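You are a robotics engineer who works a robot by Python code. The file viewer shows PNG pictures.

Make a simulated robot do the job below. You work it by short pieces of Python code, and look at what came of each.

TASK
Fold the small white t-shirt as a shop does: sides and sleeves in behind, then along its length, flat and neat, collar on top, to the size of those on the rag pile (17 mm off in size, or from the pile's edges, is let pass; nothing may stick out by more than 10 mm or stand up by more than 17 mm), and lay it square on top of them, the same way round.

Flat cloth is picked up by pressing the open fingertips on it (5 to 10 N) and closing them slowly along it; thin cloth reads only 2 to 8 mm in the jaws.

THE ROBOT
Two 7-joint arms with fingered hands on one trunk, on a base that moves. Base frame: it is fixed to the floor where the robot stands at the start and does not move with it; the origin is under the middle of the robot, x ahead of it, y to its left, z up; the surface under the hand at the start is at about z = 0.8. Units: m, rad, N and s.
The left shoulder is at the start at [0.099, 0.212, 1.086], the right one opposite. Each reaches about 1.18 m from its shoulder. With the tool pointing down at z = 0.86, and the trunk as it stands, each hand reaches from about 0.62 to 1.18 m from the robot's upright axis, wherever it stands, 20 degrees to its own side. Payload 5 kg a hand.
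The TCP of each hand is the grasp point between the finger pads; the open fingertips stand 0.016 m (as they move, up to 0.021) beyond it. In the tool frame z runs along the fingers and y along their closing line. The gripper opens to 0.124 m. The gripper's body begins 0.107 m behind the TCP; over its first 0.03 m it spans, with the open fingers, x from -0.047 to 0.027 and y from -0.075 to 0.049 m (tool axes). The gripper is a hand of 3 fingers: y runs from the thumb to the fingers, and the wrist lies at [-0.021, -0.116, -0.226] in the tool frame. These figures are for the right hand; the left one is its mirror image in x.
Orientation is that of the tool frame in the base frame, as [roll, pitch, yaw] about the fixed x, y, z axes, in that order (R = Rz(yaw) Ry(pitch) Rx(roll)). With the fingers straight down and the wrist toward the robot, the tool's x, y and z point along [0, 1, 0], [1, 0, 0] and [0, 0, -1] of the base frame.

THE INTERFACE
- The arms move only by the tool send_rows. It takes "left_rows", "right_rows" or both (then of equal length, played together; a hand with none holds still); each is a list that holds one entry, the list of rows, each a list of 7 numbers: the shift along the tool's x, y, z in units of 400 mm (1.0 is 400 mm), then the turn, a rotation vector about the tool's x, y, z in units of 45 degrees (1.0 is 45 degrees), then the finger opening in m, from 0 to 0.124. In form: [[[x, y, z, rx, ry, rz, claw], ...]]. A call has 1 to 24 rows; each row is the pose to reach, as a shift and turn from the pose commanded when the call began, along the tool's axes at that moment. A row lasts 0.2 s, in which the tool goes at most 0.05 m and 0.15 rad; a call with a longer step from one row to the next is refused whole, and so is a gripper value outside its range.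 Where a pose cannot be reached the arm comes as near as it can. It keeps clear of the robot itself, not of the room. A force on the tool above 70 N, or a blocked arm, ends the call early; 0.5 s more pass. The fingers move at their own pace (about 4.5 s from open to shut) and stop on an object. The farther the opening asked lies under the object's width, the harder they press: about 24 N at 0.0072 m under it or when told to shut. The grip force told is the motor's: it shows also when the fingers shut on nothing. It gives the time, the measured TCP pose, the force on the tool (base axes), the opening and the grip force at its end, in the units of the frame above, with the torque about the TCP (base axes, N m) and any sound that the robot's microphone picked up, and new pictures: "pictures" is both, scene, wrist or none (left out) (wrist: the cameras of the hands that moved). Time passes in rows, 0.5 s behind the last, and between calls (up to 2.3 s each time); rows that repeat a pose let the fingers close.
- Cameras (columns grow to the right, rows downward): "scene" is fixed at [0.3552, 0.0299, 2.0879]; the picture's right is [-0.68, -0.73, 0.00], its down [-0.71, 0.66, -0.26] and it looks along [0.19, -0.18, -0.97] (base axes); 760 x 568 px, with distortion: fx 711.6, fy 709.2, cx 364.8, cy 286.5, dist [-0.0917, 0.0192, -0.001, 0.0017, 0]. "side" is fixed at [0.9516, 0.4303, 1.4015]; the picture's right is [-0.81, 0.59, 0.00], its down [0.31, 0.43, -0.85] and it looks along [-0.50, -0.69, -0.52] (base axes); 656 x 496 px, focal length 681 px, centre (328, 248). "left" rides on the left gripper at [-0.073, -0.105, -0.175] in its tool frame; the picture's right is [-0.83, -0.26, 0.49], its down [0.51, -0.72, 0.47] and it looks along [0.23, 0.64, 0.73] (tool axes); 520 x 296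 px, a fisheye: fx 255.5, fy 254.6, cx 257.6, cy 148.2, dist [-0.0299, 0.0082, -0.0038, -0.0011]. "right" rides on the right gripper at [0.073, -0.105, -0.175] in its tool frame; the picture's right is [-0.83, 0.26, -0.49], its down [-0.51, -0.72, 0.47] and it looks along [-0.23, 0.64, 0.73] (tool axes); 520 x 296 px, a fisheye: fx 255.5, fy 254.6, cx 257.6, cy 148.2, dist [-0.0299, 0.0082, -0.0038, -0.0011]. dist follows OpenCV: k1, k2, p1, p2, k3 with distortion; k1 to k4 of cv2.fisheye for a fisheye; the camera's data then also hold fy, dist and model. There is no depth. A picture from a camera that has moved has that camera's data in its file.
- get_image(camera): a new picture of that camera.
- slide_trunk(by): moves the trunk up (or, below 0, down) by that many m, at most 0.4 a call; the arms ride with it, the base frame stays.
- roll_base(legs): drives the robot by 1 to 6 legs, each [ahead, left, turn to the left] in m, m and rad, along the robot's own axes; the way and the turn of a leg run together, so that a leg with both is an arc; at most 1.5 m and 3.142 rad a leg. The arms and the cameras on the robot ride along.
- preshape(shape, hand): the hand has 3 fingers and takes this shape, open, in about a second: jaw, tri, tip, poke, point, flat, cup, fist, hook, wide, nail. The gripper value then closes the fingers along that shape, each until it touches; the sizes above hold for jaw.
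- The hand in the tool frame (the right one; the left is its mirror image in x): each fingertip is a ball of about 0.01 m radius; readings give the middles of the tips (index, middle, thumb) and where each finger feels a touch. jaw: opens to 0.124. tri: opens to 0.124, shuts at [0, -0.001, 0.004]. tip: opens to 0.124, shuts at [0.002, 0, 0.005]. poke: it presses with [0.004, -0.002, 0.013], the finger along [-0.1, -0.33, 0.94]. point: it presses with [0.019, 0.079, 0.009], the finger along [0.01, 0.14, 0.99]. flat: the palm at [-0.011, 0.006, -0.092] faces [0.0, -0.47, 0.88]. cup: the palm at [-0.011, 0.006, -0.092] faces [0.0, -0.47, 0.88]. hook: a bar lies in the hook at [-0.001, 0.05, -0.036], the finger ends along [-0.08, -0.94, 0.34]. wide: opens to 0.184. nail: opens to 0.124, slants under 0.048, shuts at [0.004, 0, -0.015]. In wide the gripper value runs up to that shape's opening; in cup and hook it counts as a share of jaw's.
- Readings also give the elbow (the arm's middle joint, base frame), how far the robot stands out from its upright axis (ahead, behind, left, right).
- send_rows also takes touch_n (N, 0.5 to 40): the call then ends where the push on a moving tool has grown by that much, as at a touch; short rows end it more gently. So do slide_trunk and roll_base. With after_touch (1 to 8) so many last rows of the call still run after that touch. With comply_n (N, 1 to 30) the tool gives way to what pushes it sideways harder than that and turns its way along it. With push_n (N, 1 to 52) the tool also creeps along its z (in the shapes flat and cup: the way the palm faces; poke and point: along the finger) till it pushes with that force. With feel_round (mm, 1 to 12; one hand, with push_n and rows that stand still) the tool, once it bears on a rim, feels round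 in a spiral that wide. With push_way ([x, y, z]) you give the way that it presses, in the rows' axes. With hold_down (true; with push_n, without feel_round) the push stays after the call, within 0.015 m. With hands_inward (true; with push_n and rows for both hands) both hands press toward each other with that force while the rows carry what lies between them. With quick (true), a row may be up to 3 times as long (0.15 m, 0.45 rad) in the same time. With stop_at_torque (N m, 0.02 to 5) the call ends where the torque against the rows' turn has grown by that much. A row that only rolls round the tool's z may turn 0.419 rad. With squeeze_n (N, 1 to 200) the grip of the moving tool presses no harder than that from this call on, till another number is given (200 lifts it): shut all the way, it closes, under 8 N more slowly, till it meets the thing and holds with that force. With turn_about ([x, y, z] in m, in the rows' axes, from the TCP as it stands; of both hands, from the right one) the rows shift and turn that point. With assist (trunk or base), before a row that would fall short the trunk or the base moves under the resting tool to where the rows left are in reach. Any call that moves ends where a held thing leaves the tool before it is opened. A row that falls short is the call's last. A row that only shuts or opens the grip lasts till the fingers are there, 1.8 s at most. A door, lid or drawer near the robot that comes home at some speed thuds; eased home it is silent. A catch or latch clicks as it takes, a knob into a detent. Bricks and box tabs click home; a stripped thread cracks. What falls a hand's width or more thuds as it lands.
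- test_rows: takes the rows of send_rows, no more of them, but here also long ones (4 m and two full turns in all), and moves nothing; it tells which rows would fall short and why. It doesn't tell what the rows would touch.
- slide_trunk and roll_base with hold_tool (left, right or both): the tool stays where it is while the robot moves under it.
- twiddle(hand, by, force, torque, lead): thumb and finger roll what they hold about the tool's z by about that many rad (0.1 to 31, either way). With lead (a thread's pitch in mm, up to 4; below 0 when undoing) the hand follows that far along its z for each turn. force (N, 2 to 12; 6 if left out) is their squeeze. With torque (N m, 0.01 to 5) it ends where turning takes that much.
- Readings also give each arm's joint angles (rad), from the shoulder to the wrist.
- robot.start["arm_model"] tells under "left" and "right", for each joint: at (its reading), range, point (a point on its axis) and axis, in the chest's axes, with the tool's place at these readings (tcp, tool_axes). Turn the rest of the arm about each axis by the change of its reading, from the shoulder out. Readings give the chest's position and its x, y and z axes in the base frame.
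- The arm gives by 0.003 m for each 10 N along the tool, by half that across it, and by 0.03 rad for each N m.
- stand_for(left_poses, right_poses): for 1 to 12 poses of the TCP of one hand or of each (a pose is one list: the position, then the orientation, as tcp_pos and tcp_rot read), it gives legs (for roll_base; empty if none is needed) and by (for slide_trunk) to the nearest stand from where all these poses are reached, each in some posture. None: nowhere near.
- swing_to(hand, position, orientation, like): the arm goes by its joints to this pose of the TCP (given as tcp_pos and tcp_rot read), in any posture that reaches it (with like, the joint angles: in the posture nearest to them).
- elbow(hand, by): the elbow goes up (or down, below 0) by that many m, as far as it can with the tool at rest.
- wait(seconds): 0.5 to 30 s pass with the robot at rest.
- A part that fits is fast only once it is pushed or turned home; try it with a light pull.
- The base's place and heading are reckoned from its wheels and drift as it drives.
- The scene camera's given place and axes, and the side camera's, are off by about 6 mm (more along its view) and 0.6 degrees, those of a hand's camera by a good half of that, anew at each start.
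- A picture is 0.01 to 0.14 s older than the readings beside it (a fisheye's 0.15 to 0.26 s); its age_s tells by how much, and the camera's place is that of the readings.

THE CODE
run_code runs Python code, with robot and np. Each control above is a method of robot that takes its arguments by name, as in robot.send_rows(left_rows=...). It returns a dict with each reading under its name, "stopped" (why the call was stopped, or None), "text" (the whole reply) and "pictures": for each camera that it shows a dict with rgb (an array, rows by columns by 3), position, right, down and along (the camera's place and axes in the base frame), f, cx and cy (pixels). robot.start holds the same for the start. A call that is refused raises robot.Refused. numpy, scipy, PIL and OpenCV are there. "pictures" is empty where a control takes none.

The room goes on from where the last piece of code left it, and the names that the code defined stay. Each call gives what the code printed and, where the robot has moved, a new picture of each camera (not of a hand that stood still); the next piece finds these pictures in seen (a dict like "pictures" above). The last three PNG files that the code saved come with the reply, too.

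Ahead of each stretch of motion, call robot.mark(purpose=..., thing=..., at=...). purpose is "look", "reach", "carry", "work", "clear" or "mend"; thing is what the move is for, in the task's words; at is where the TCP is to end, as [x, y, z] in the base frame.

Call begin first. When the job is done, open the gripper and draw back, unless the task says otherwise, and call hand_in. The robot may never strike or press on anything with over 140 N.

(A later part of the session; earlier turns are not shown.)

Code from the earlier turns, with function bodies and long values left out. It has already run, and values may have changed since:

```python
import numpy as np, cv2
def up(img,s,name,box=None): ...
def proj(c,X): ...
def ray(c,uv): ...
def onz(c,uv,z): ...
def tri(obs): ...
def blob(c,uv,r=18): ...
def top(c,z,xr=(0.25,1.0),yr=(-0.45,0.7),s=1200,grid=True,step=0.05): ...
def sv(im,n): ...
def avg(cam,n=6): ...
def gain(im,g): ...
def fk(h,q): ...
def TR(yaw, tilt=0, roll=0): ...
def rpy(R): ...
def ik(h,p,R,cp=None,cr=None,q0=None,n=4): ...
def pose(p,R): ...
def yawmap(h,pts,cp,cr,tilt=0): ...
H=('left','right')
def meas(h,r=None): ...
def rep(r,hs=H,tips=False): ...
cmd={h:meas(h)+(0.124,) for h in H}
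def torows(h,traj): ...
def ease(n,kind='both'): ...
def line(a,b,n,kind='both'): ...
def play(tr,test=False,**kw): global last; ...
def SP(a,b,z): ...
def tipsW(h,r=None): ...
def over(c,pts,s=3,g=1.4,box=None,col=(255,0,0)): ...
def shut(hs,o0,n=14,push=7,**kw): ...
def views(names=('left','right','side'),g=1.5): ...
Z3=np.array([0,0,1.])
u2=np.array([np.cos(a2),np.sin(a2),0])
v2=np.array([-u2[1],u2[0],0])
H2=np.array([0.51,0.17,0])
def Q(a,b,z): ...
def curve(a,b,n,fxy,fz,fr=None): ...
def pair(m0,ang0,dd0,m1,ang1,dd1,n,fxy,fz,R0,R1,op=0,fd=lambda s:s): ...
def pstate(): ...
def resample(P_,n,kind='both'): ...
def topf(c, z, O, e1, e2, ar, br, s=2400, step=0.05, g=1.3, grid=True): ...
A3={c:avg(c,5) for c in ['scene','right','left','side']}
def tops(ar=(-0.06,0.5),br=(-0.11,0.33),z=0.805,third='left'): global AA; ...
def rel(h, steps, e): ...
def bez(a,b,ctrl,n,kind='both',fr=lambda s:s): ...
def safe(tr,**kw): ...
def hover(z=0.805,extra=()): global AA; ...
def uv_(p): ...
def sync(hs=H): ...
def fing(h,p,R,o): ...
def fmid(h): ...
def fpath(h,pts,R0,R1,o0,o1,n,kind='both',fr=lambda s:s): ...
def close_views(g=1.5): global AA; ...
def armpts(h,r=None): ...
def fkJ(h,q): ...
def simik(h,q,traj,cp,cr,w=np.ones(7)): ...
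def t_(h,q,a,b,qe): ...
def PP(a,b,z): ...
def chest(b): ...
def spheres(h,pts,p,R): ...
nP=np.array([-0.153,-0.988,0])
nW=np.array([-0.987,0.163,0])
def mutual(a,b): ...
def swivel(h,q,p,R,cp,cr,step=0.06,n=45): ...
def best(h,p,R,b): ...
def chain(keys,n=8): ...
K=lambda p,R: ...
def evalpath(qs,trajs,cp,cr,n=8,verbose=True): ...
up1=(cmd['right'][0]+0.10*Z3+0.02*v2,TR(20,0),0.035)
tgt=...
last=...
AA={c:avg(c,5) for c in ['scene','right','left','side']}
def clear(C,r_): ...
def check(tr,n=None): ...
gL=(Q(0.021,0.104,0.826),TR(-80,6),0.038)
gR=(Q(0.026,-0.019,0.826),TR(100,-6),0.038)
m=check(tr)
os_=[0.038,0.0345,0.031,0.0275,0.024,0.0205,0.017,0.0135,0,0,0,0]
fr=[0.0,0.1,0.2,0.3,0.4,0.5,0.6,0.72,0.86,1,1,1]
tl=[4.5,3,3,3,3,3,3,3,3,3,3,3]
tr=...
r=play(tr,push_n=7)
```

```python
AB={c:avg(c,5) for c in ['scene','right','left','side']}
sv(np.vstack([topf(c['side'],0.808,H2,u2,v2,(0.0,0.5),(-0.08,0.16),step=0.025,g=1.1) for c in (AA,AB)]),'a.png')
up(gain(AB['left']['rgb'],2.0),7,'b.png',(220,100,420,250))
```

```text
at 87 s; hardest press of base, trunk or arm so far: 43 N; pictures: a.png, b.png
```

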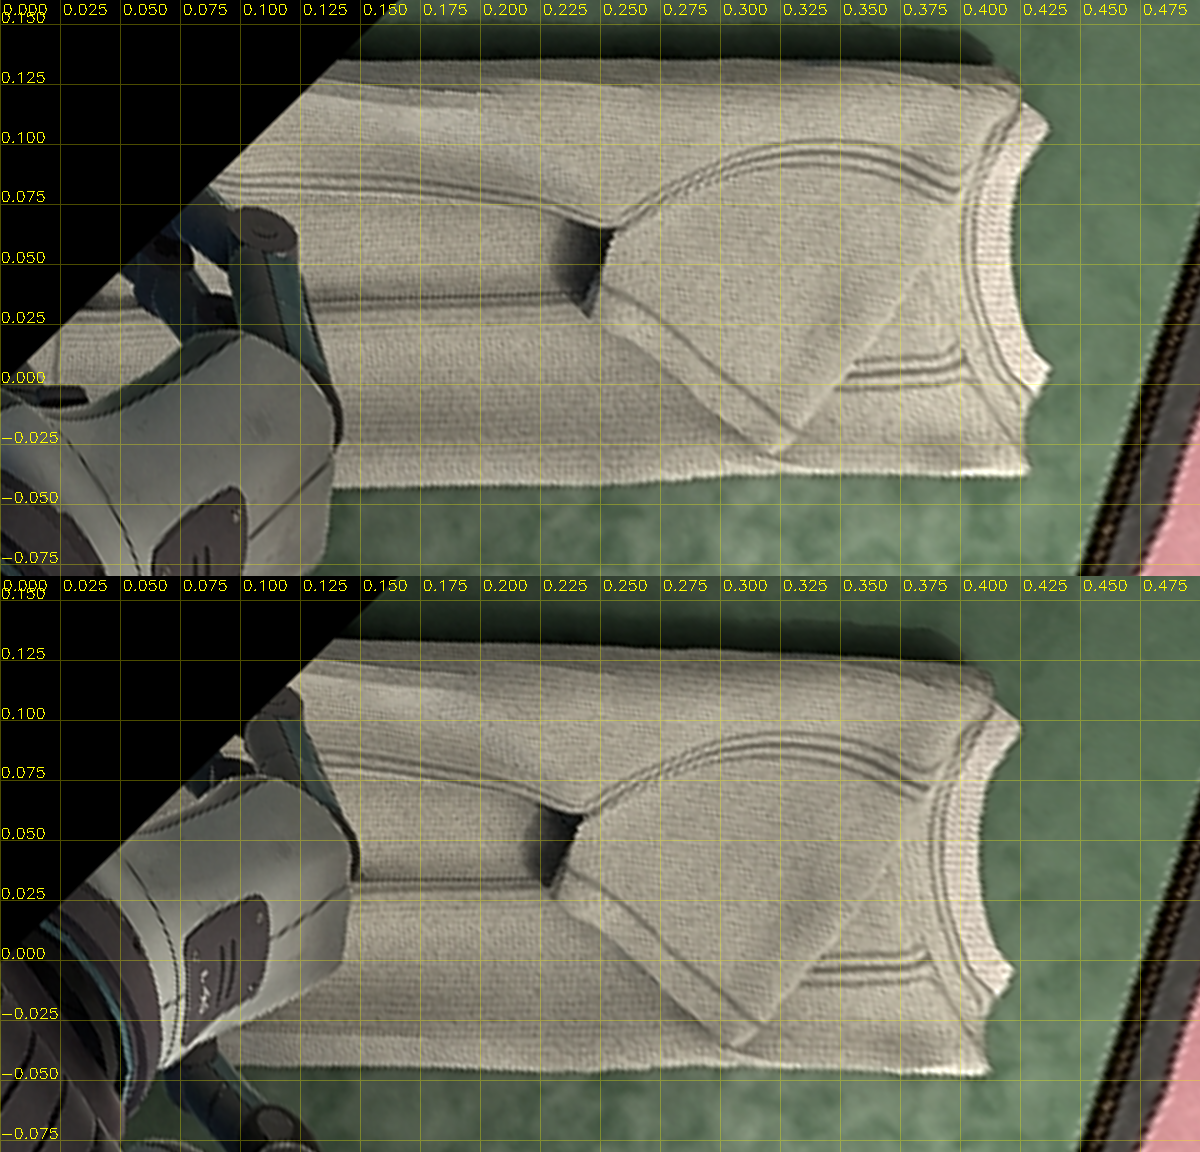

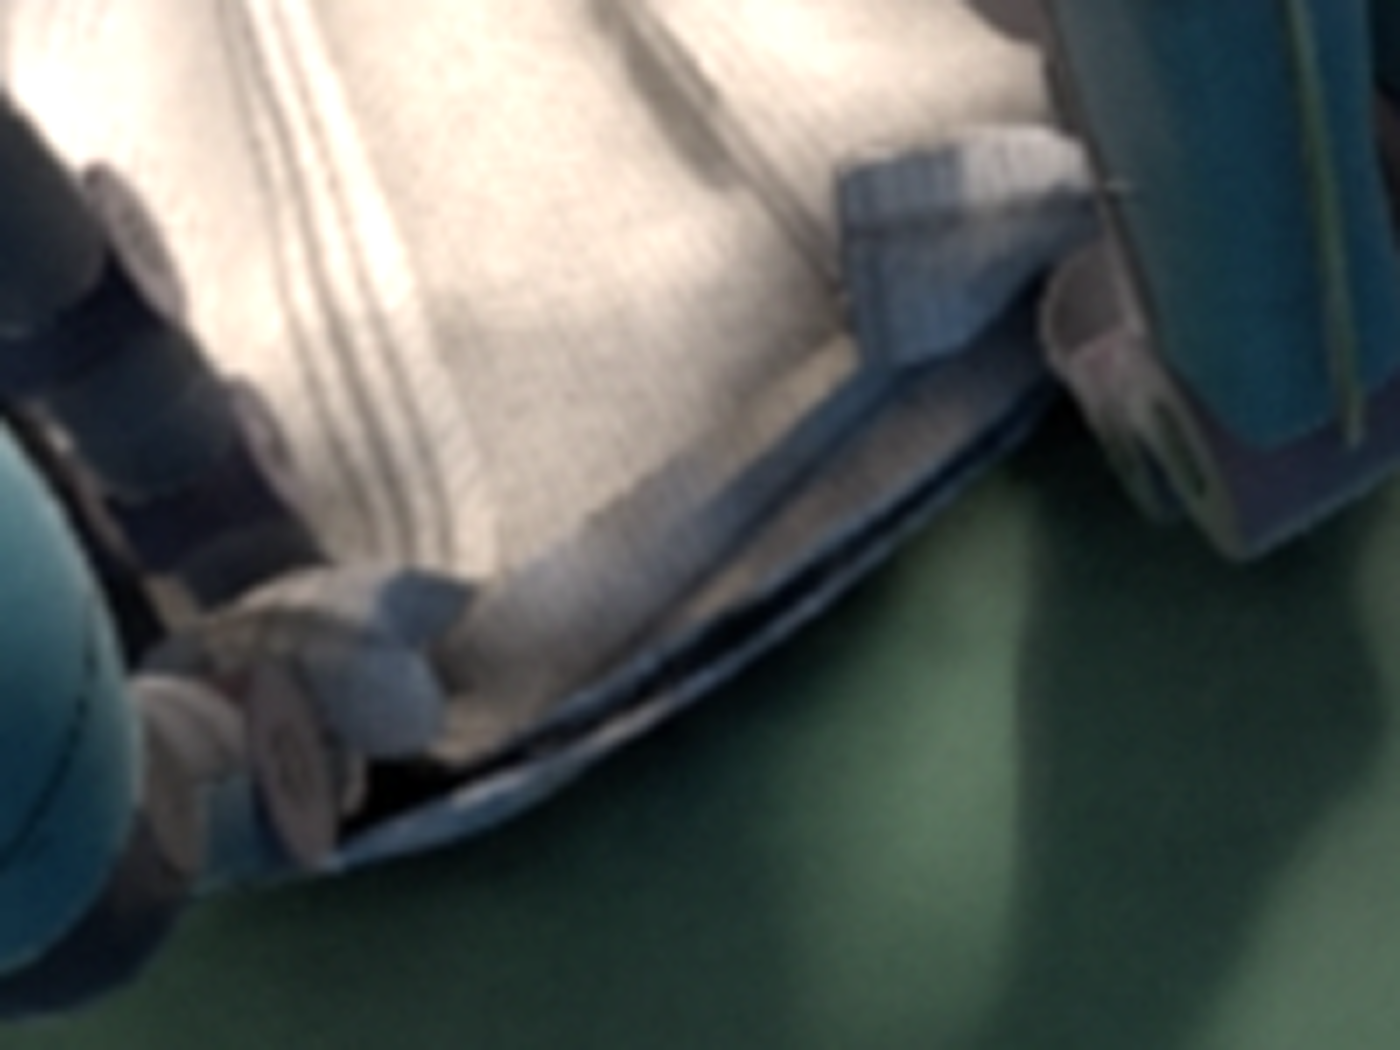

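```python
for h in H: cmd[h]=(cmd[h][0]-0.005*Z3,cmd[h][1],0)   # the push left the aim about 5 mm under the reading
eL=(Q(0.386,0.0955,0.840),TR(-82.8,-30),0); eR=(Q(0.380,-0.0275,0.840),TR(97.2,30),0)
full={'left':bez(cmd['left'],eL,[Q(0.095,0.103,1.0),Q(0.31,0.097,1.0)],24),'right':bez(cmd['right'],eR,[Q(0.10,-0.020,1.0),Q(0.305,-0.026,1.0)],24)}
m=check(full,6); assert m[:6].min()>0.02
print(play(full,test=True))
robot.mark(purpose='work',thing='small white t-shirt',at=eL[0].tolist())
r=safe({h:full[h][:11] for h in H}); rep(r,tips=True)
for h in H: print(uv_(meas(h)[0]),uv_(cmd[h][0]))
views()
```

```text
Lpanel Lwall Ltab Rwall Rtab mutual mgL mgR errL errR
0 [ 0.135  0.376  0.076  0.389  0.121  0.051  0.311  0.463 -0.002 -0.001] [0.3  0.41 0.92] [ 0.46 -0.47  1.24]
1 [ 0.161  0.326  0.071  0.372  0.209  0.051  0.158  0.42  -0.002 -0.002] [0.4  0.31 0.96] [ 0.36 -0.58  1.23]
2 [ 0.248  0.276  0.08   0.33   0.189  0.05   0.143  0.442 -0.002 -0.   ] [0.44 0.21 0.99] [ 0.27 -0.63  1.2 ]
3 [ 0.342  0.247  0.105  0.308  0.101  0.05   0.182  0.265 -0.001 -0.002] [0.44 0.14 1.  ] [ 0.25 -0.63  1.16]
every row is in reach
left fingertips at the last pose, as now bent (base frame): [[0.664, -0.203, 0.833], [0.688, -0.202, 0.833], [0.669, -0.187, 0.845]]
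right fingertips at the last pose, as now bent (base frame): [[0.538, -0.196, 0.844], [0.562, -0.195, 0.845], [0.548, -0.217, 0.836]]
t 90.4 stopped None
  left [0.6405 0.0062 0.9569] yaw -81.0 z [-0.024  0.2   -0.98 ] F [-0.2, 0.0, 0.6] op 0.007 gf 23.9 [[-0.0095, 0.0122, 0.0041], [0.0162, 0.0104, 0.0033], [-0.001, -0.0065, 0.0008]]
  right [ 0.5197 -0.0178  0.9555] yaw 99.0 z [-0.024  0.198 -0.98 ] F [-0.2, 0.6, 0.3] op 0.0078 gf 23.7 [[0.0084, 0.0155, 0.005], [-0.0153, 0.0134, 0.0043], [0.0015, -0.0082, 0.0008]]
   {"left joints allow a turn about the tool's z of": [2.793, -1.222], "right joints allow a turn about the tool's z of": [0.349, -1.571], 'hardest press of base, trunk or arm so far': '43 N'}
[0.184  0.1001 0.9569] [0.1826 0.1005 0.9542]
[ 0.1866 -0.0231  0.9555] [ 0.184  -0.0225  0.9541]
at 90 s; hardest press of base, trunk or arm so far: 43 N; pictures: scene, right, left, side, a.png, b.png, c.png
```

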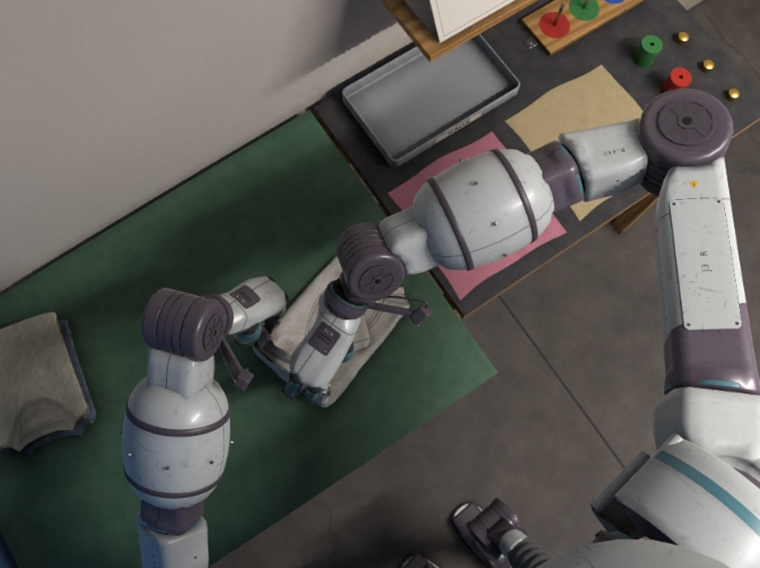

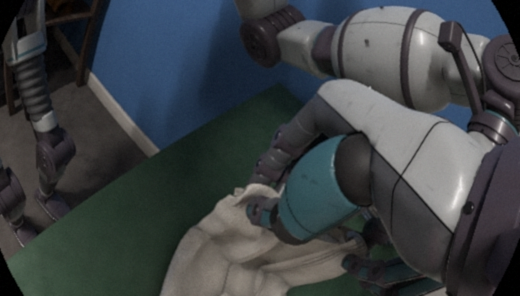

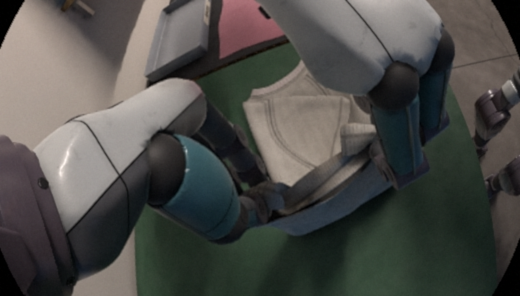

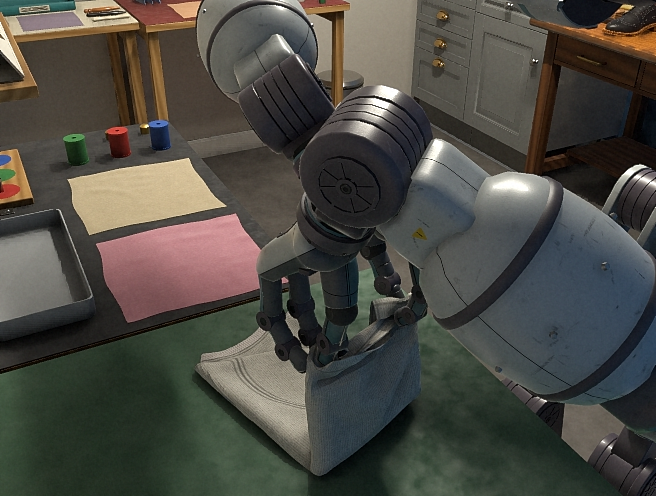

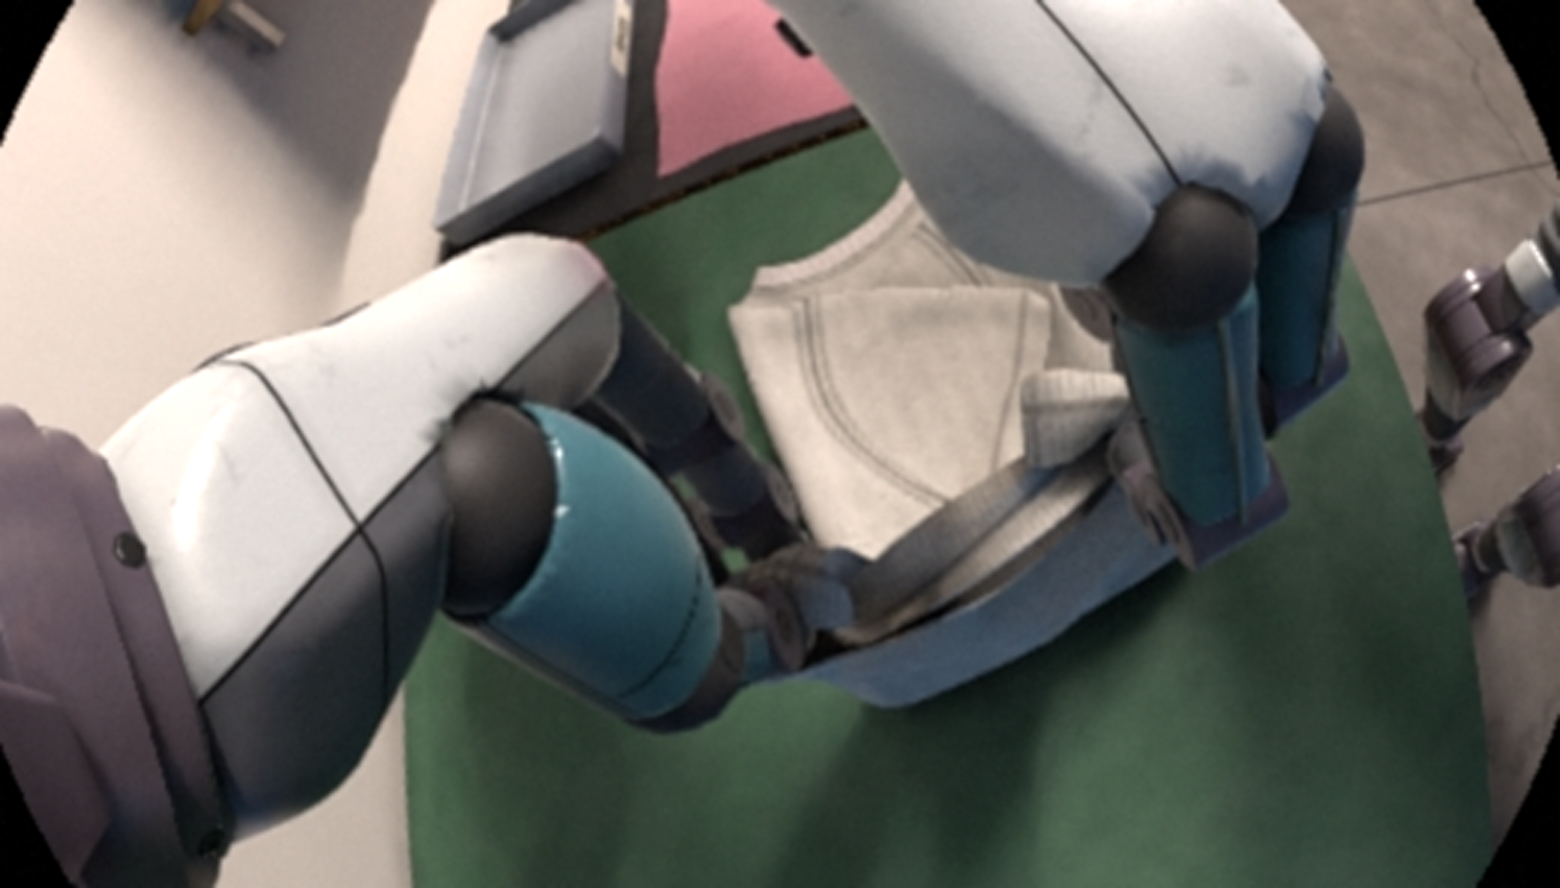

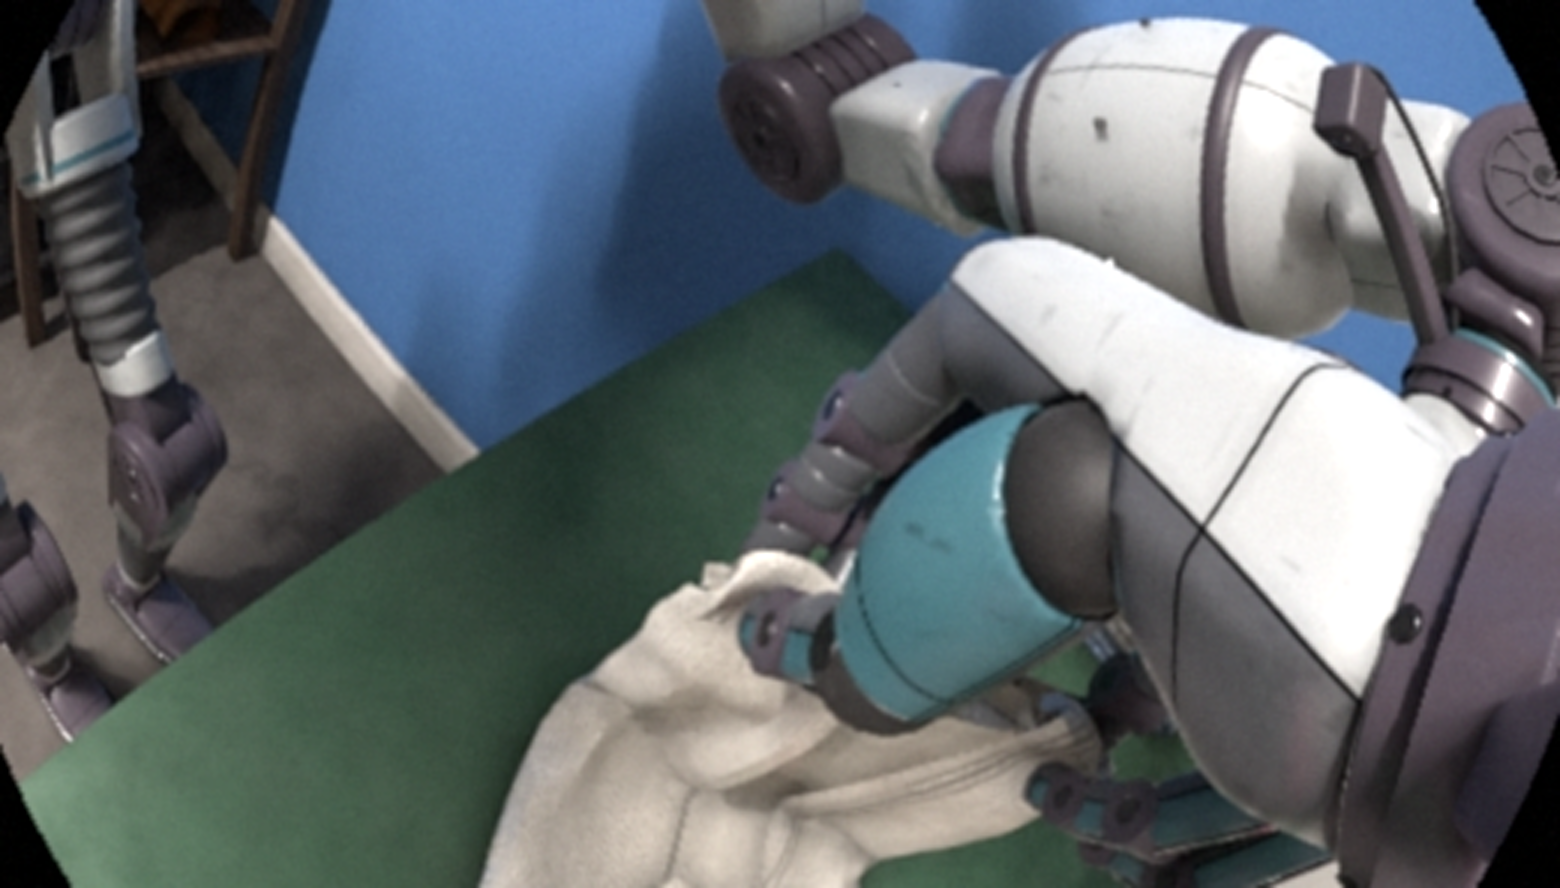

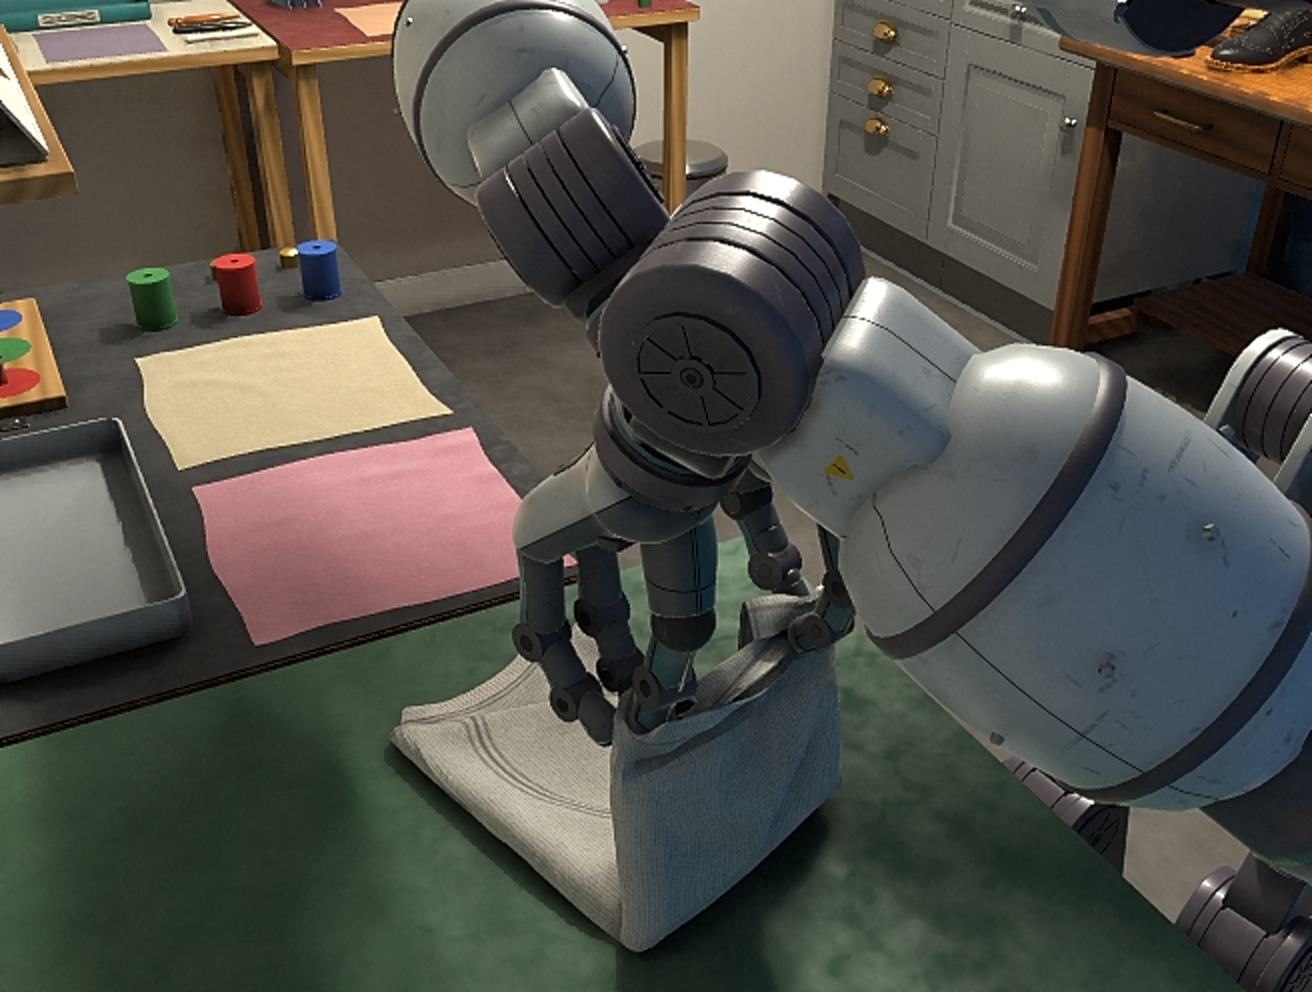

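```python
r=safe({h:full[h][11:] for h in H}); rep(r,tips=True)
for h in H: print(uv_(meas(h)[0]),uv_(cmd[h][0]))
AB={c:avg(c,5) for c in ['scene','right','left','side']}
sv(np.vstack([topf(AB[c],0.812,H2,u2,v2,(0.1,0.5),(-0.09,0.16),step=0.025,g=1.2) for c in ('scene','side')]),'a.png')
up(gain(AB['side']['rgb'],1.3),5,'b.png',(160,280,460,496))
up(gain(AB['right']['rgb'],1.5),3,'c.png')
```

```text
t 94.2 stopped None
  left [ 0.6708 -0.1948  0.8411] yaw -82.6 z [-0.061  0.496 -0.866] F [-0.2, 0.1, 1.0] op 0.007 gf 24.0 [[-0.0095, 0.0122, 0.0041], [0.0162, 0.0104, 0.0033], [-0.001, -0.0065, 0.0008]]
  right [ 0.5495 -0.2107  0.8411] yaw 97.2 z [-0.061  0.492 -0.869] F [-0.4, 0.2, 0.9] op 0.0076 gf 24.0 [[0.0084, 0.0155, 0.005], [-0.0152, 0.0121, 0.0037], [0.0012, -0.0065, 0.0013]]
   {"left joints allow a turn about the tool's z of": [1.222, -1.222], "right joints allow a turn about the tool's z of": [1.047, -1.396], 'hardest press of base, trunk or arm so far': '43 N'}
[0.3872 0.095  0.8411] [0.386  0.0955 0.84  ]
[ 0.3818 -0.0272  0.8411] [ 0.38   -0.0275  0.84  ]
at 94 s; hardest press of base, trunk or arm so far: 43 N; pictures: scene, right, left, side, a.png, b.png, c.png
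```

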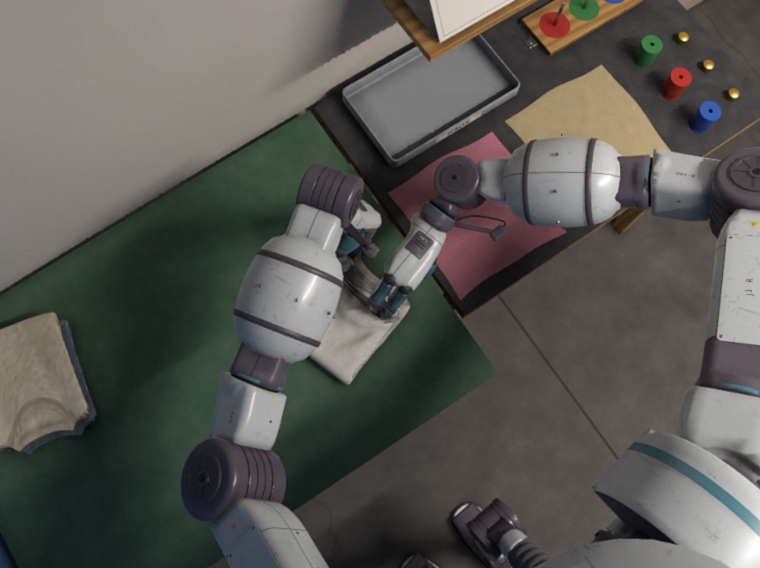

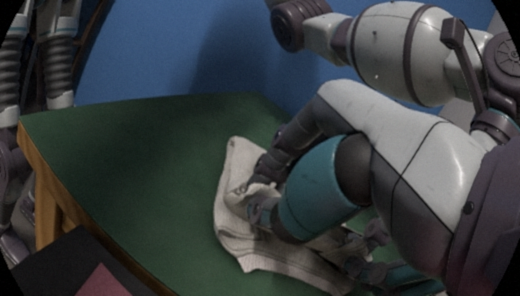

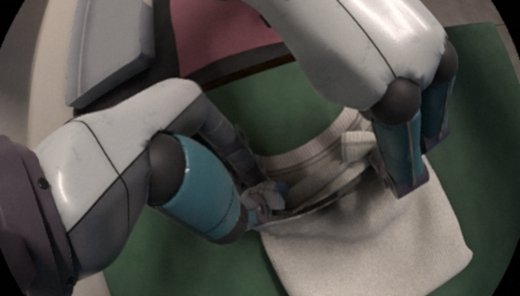

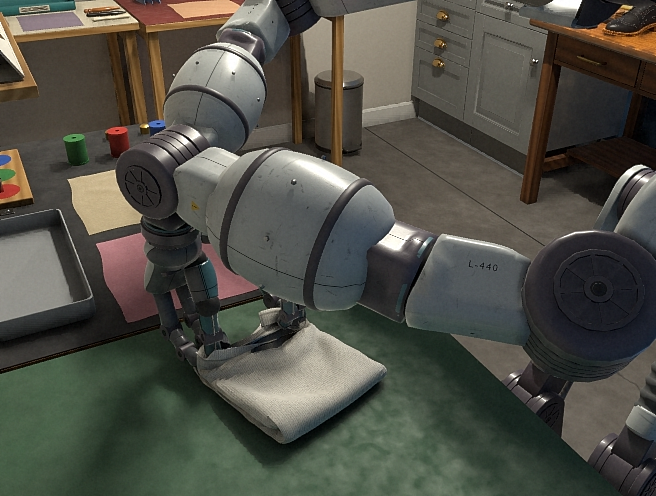

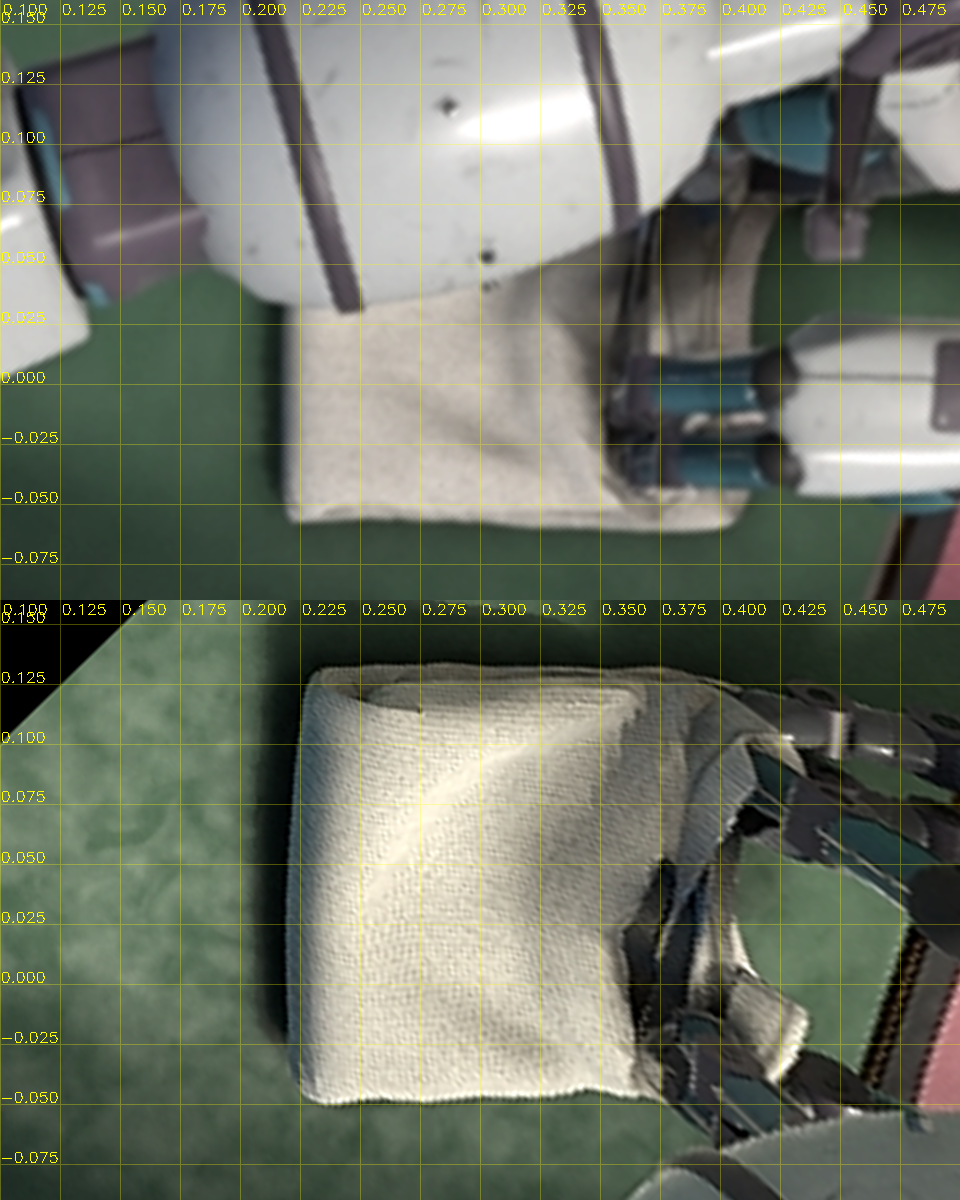

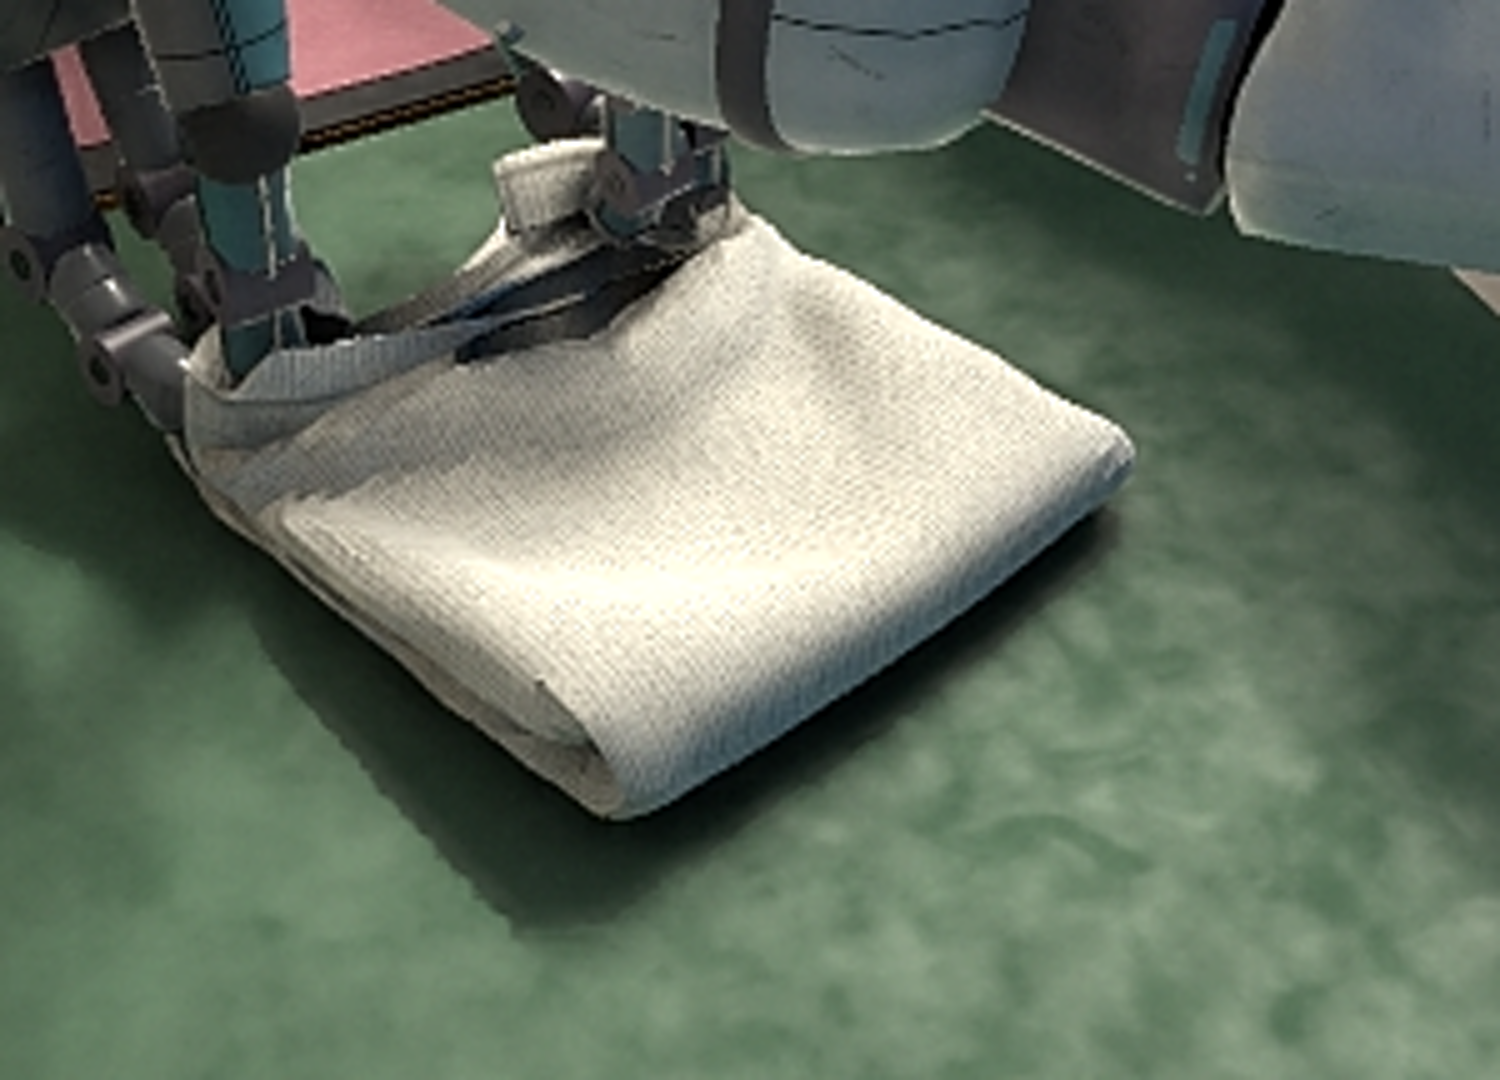

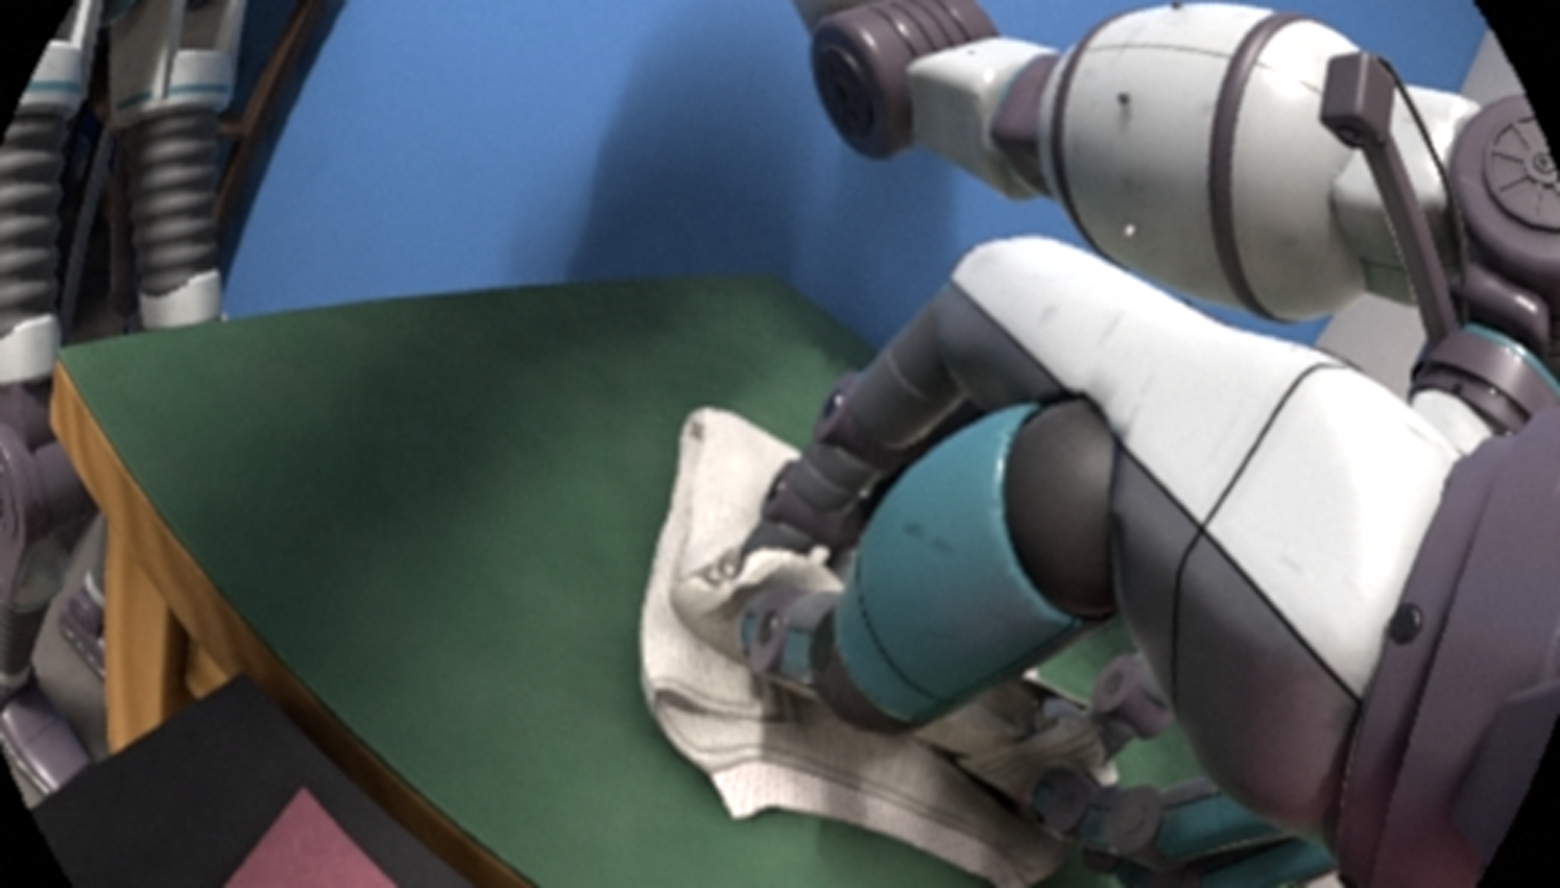

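```python
print('pink corner',tri([(A3['scene'],(460,299)),(A3['side'],(289,281))]),tri([(A3['scene'],(388,193)),(A3['side'],(128,322))]))
sync()
def thumbpose(p,R,o): return (np.array(p)-R@np.array([0,-(o/2+0.0095),0.003]),R,o)
def fingpose(h,p,R,o): return fing(h,p,R,o)
pL=tipsW('left')[2]; pR=fmid('right'); print(uv_(pL),uv_(pR))
du=[0.001,0.002,0.004,0.008,0.016,0.028,0.042,0.056,0.068,0.076,0.078,0.076]
dz=[0.001,0.002,0.002,0.002,0.001,0.0,0.0,0.001,0.005,0.016,0.034,0.055]
op=[0.013,0.018,0.023,0.028,0.03,0.03,0.03,0.03,0.03,0.034,0.038,0.042]
tl=[27,23,19,15,12,10,10,10,10,10,10,10]
tr={'left':[thumbpose(pL+a*u2+z*Z3,TR(-82.8,-t),o) for a,z,o,t in zip(du,dz,op,tl)],
    'right':[fing('right',pR+a*1.1*u2+z*Z3,TR(97.2,t),o) for a,z,o,t in zip(du,dz,op,tl)]}
m=check(tr); assert m[:6].min()>0.02
robot.mark(purpose='clear',thing='small white t-shirt',at=tr['left'][-1][0].tolist())
r=safe(tr); rep(r)
def pack_views(third='left'):
    global AB
    AB={c:avg(c,5) for c in ['scene','right','left','side']}
    sv(np.vstack([topf(AB[c],0.812,H2,u2,v2,(0.1,0.5),(-0.09,0.16),step=0.025,g=1.2) for c in ('scene','side')]),'a.png')
    up(gain(AB['side']['rgb'],1.3),5,'b.png',(160,280,460,496))
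    up(gain(AB[third]['rgb'],1.5),3,'c.png')
pack_views('right')
```

```text
pink corner (array([ 0.4749, -0.3255,  0.7889]), [array([-0.1, -2.8]), array([3.3, 0.8])]) (array([ 0.7232, -0.3722,  0.7908]), [array([-0.4, -2.4]), array([3.3, 0.8])])
[0.3811 0.0943 0.8437] [ 0.3678 -0.0231  0.8442]
   Lpanel Lwall Ltab Rwall Rtab mutual mgL mgR errL errR
0 [ 0.327  0.241  0.121  0.291  0.108  0.048  0.339  0.326 -0.002 -0.002] [0.47 0.15 1.04] [ 0.23 -0.66  1.23]
t 97.1 stopped None
  left [ 0.6859 -0.2939  0.897 ] yaw -82.6 z [-0.017  0.173 -0.985] F [0.1, 0.4, 0.6] op 0.0405 gf 0.2 
  right [ 0.5651 -0.3103  0.8989] yaw 97.0 z [-0.018  0.176 -0.984] F [-1.1, 0.4, 0.0] op 0.0402 gf 0.1 
   {"left joints allow a turn about the tool's z of": [1.222, -1.222], "right joints allow a turn about the tool's z of": [1.047, -1.396], 'hardest press of base, trunk or arm so far': '43 N'}
at 97 s; hardest press of base, trunk or arm so far: 43 N; pictures: scene, right, left, side, a.png, b.png, c.png
```

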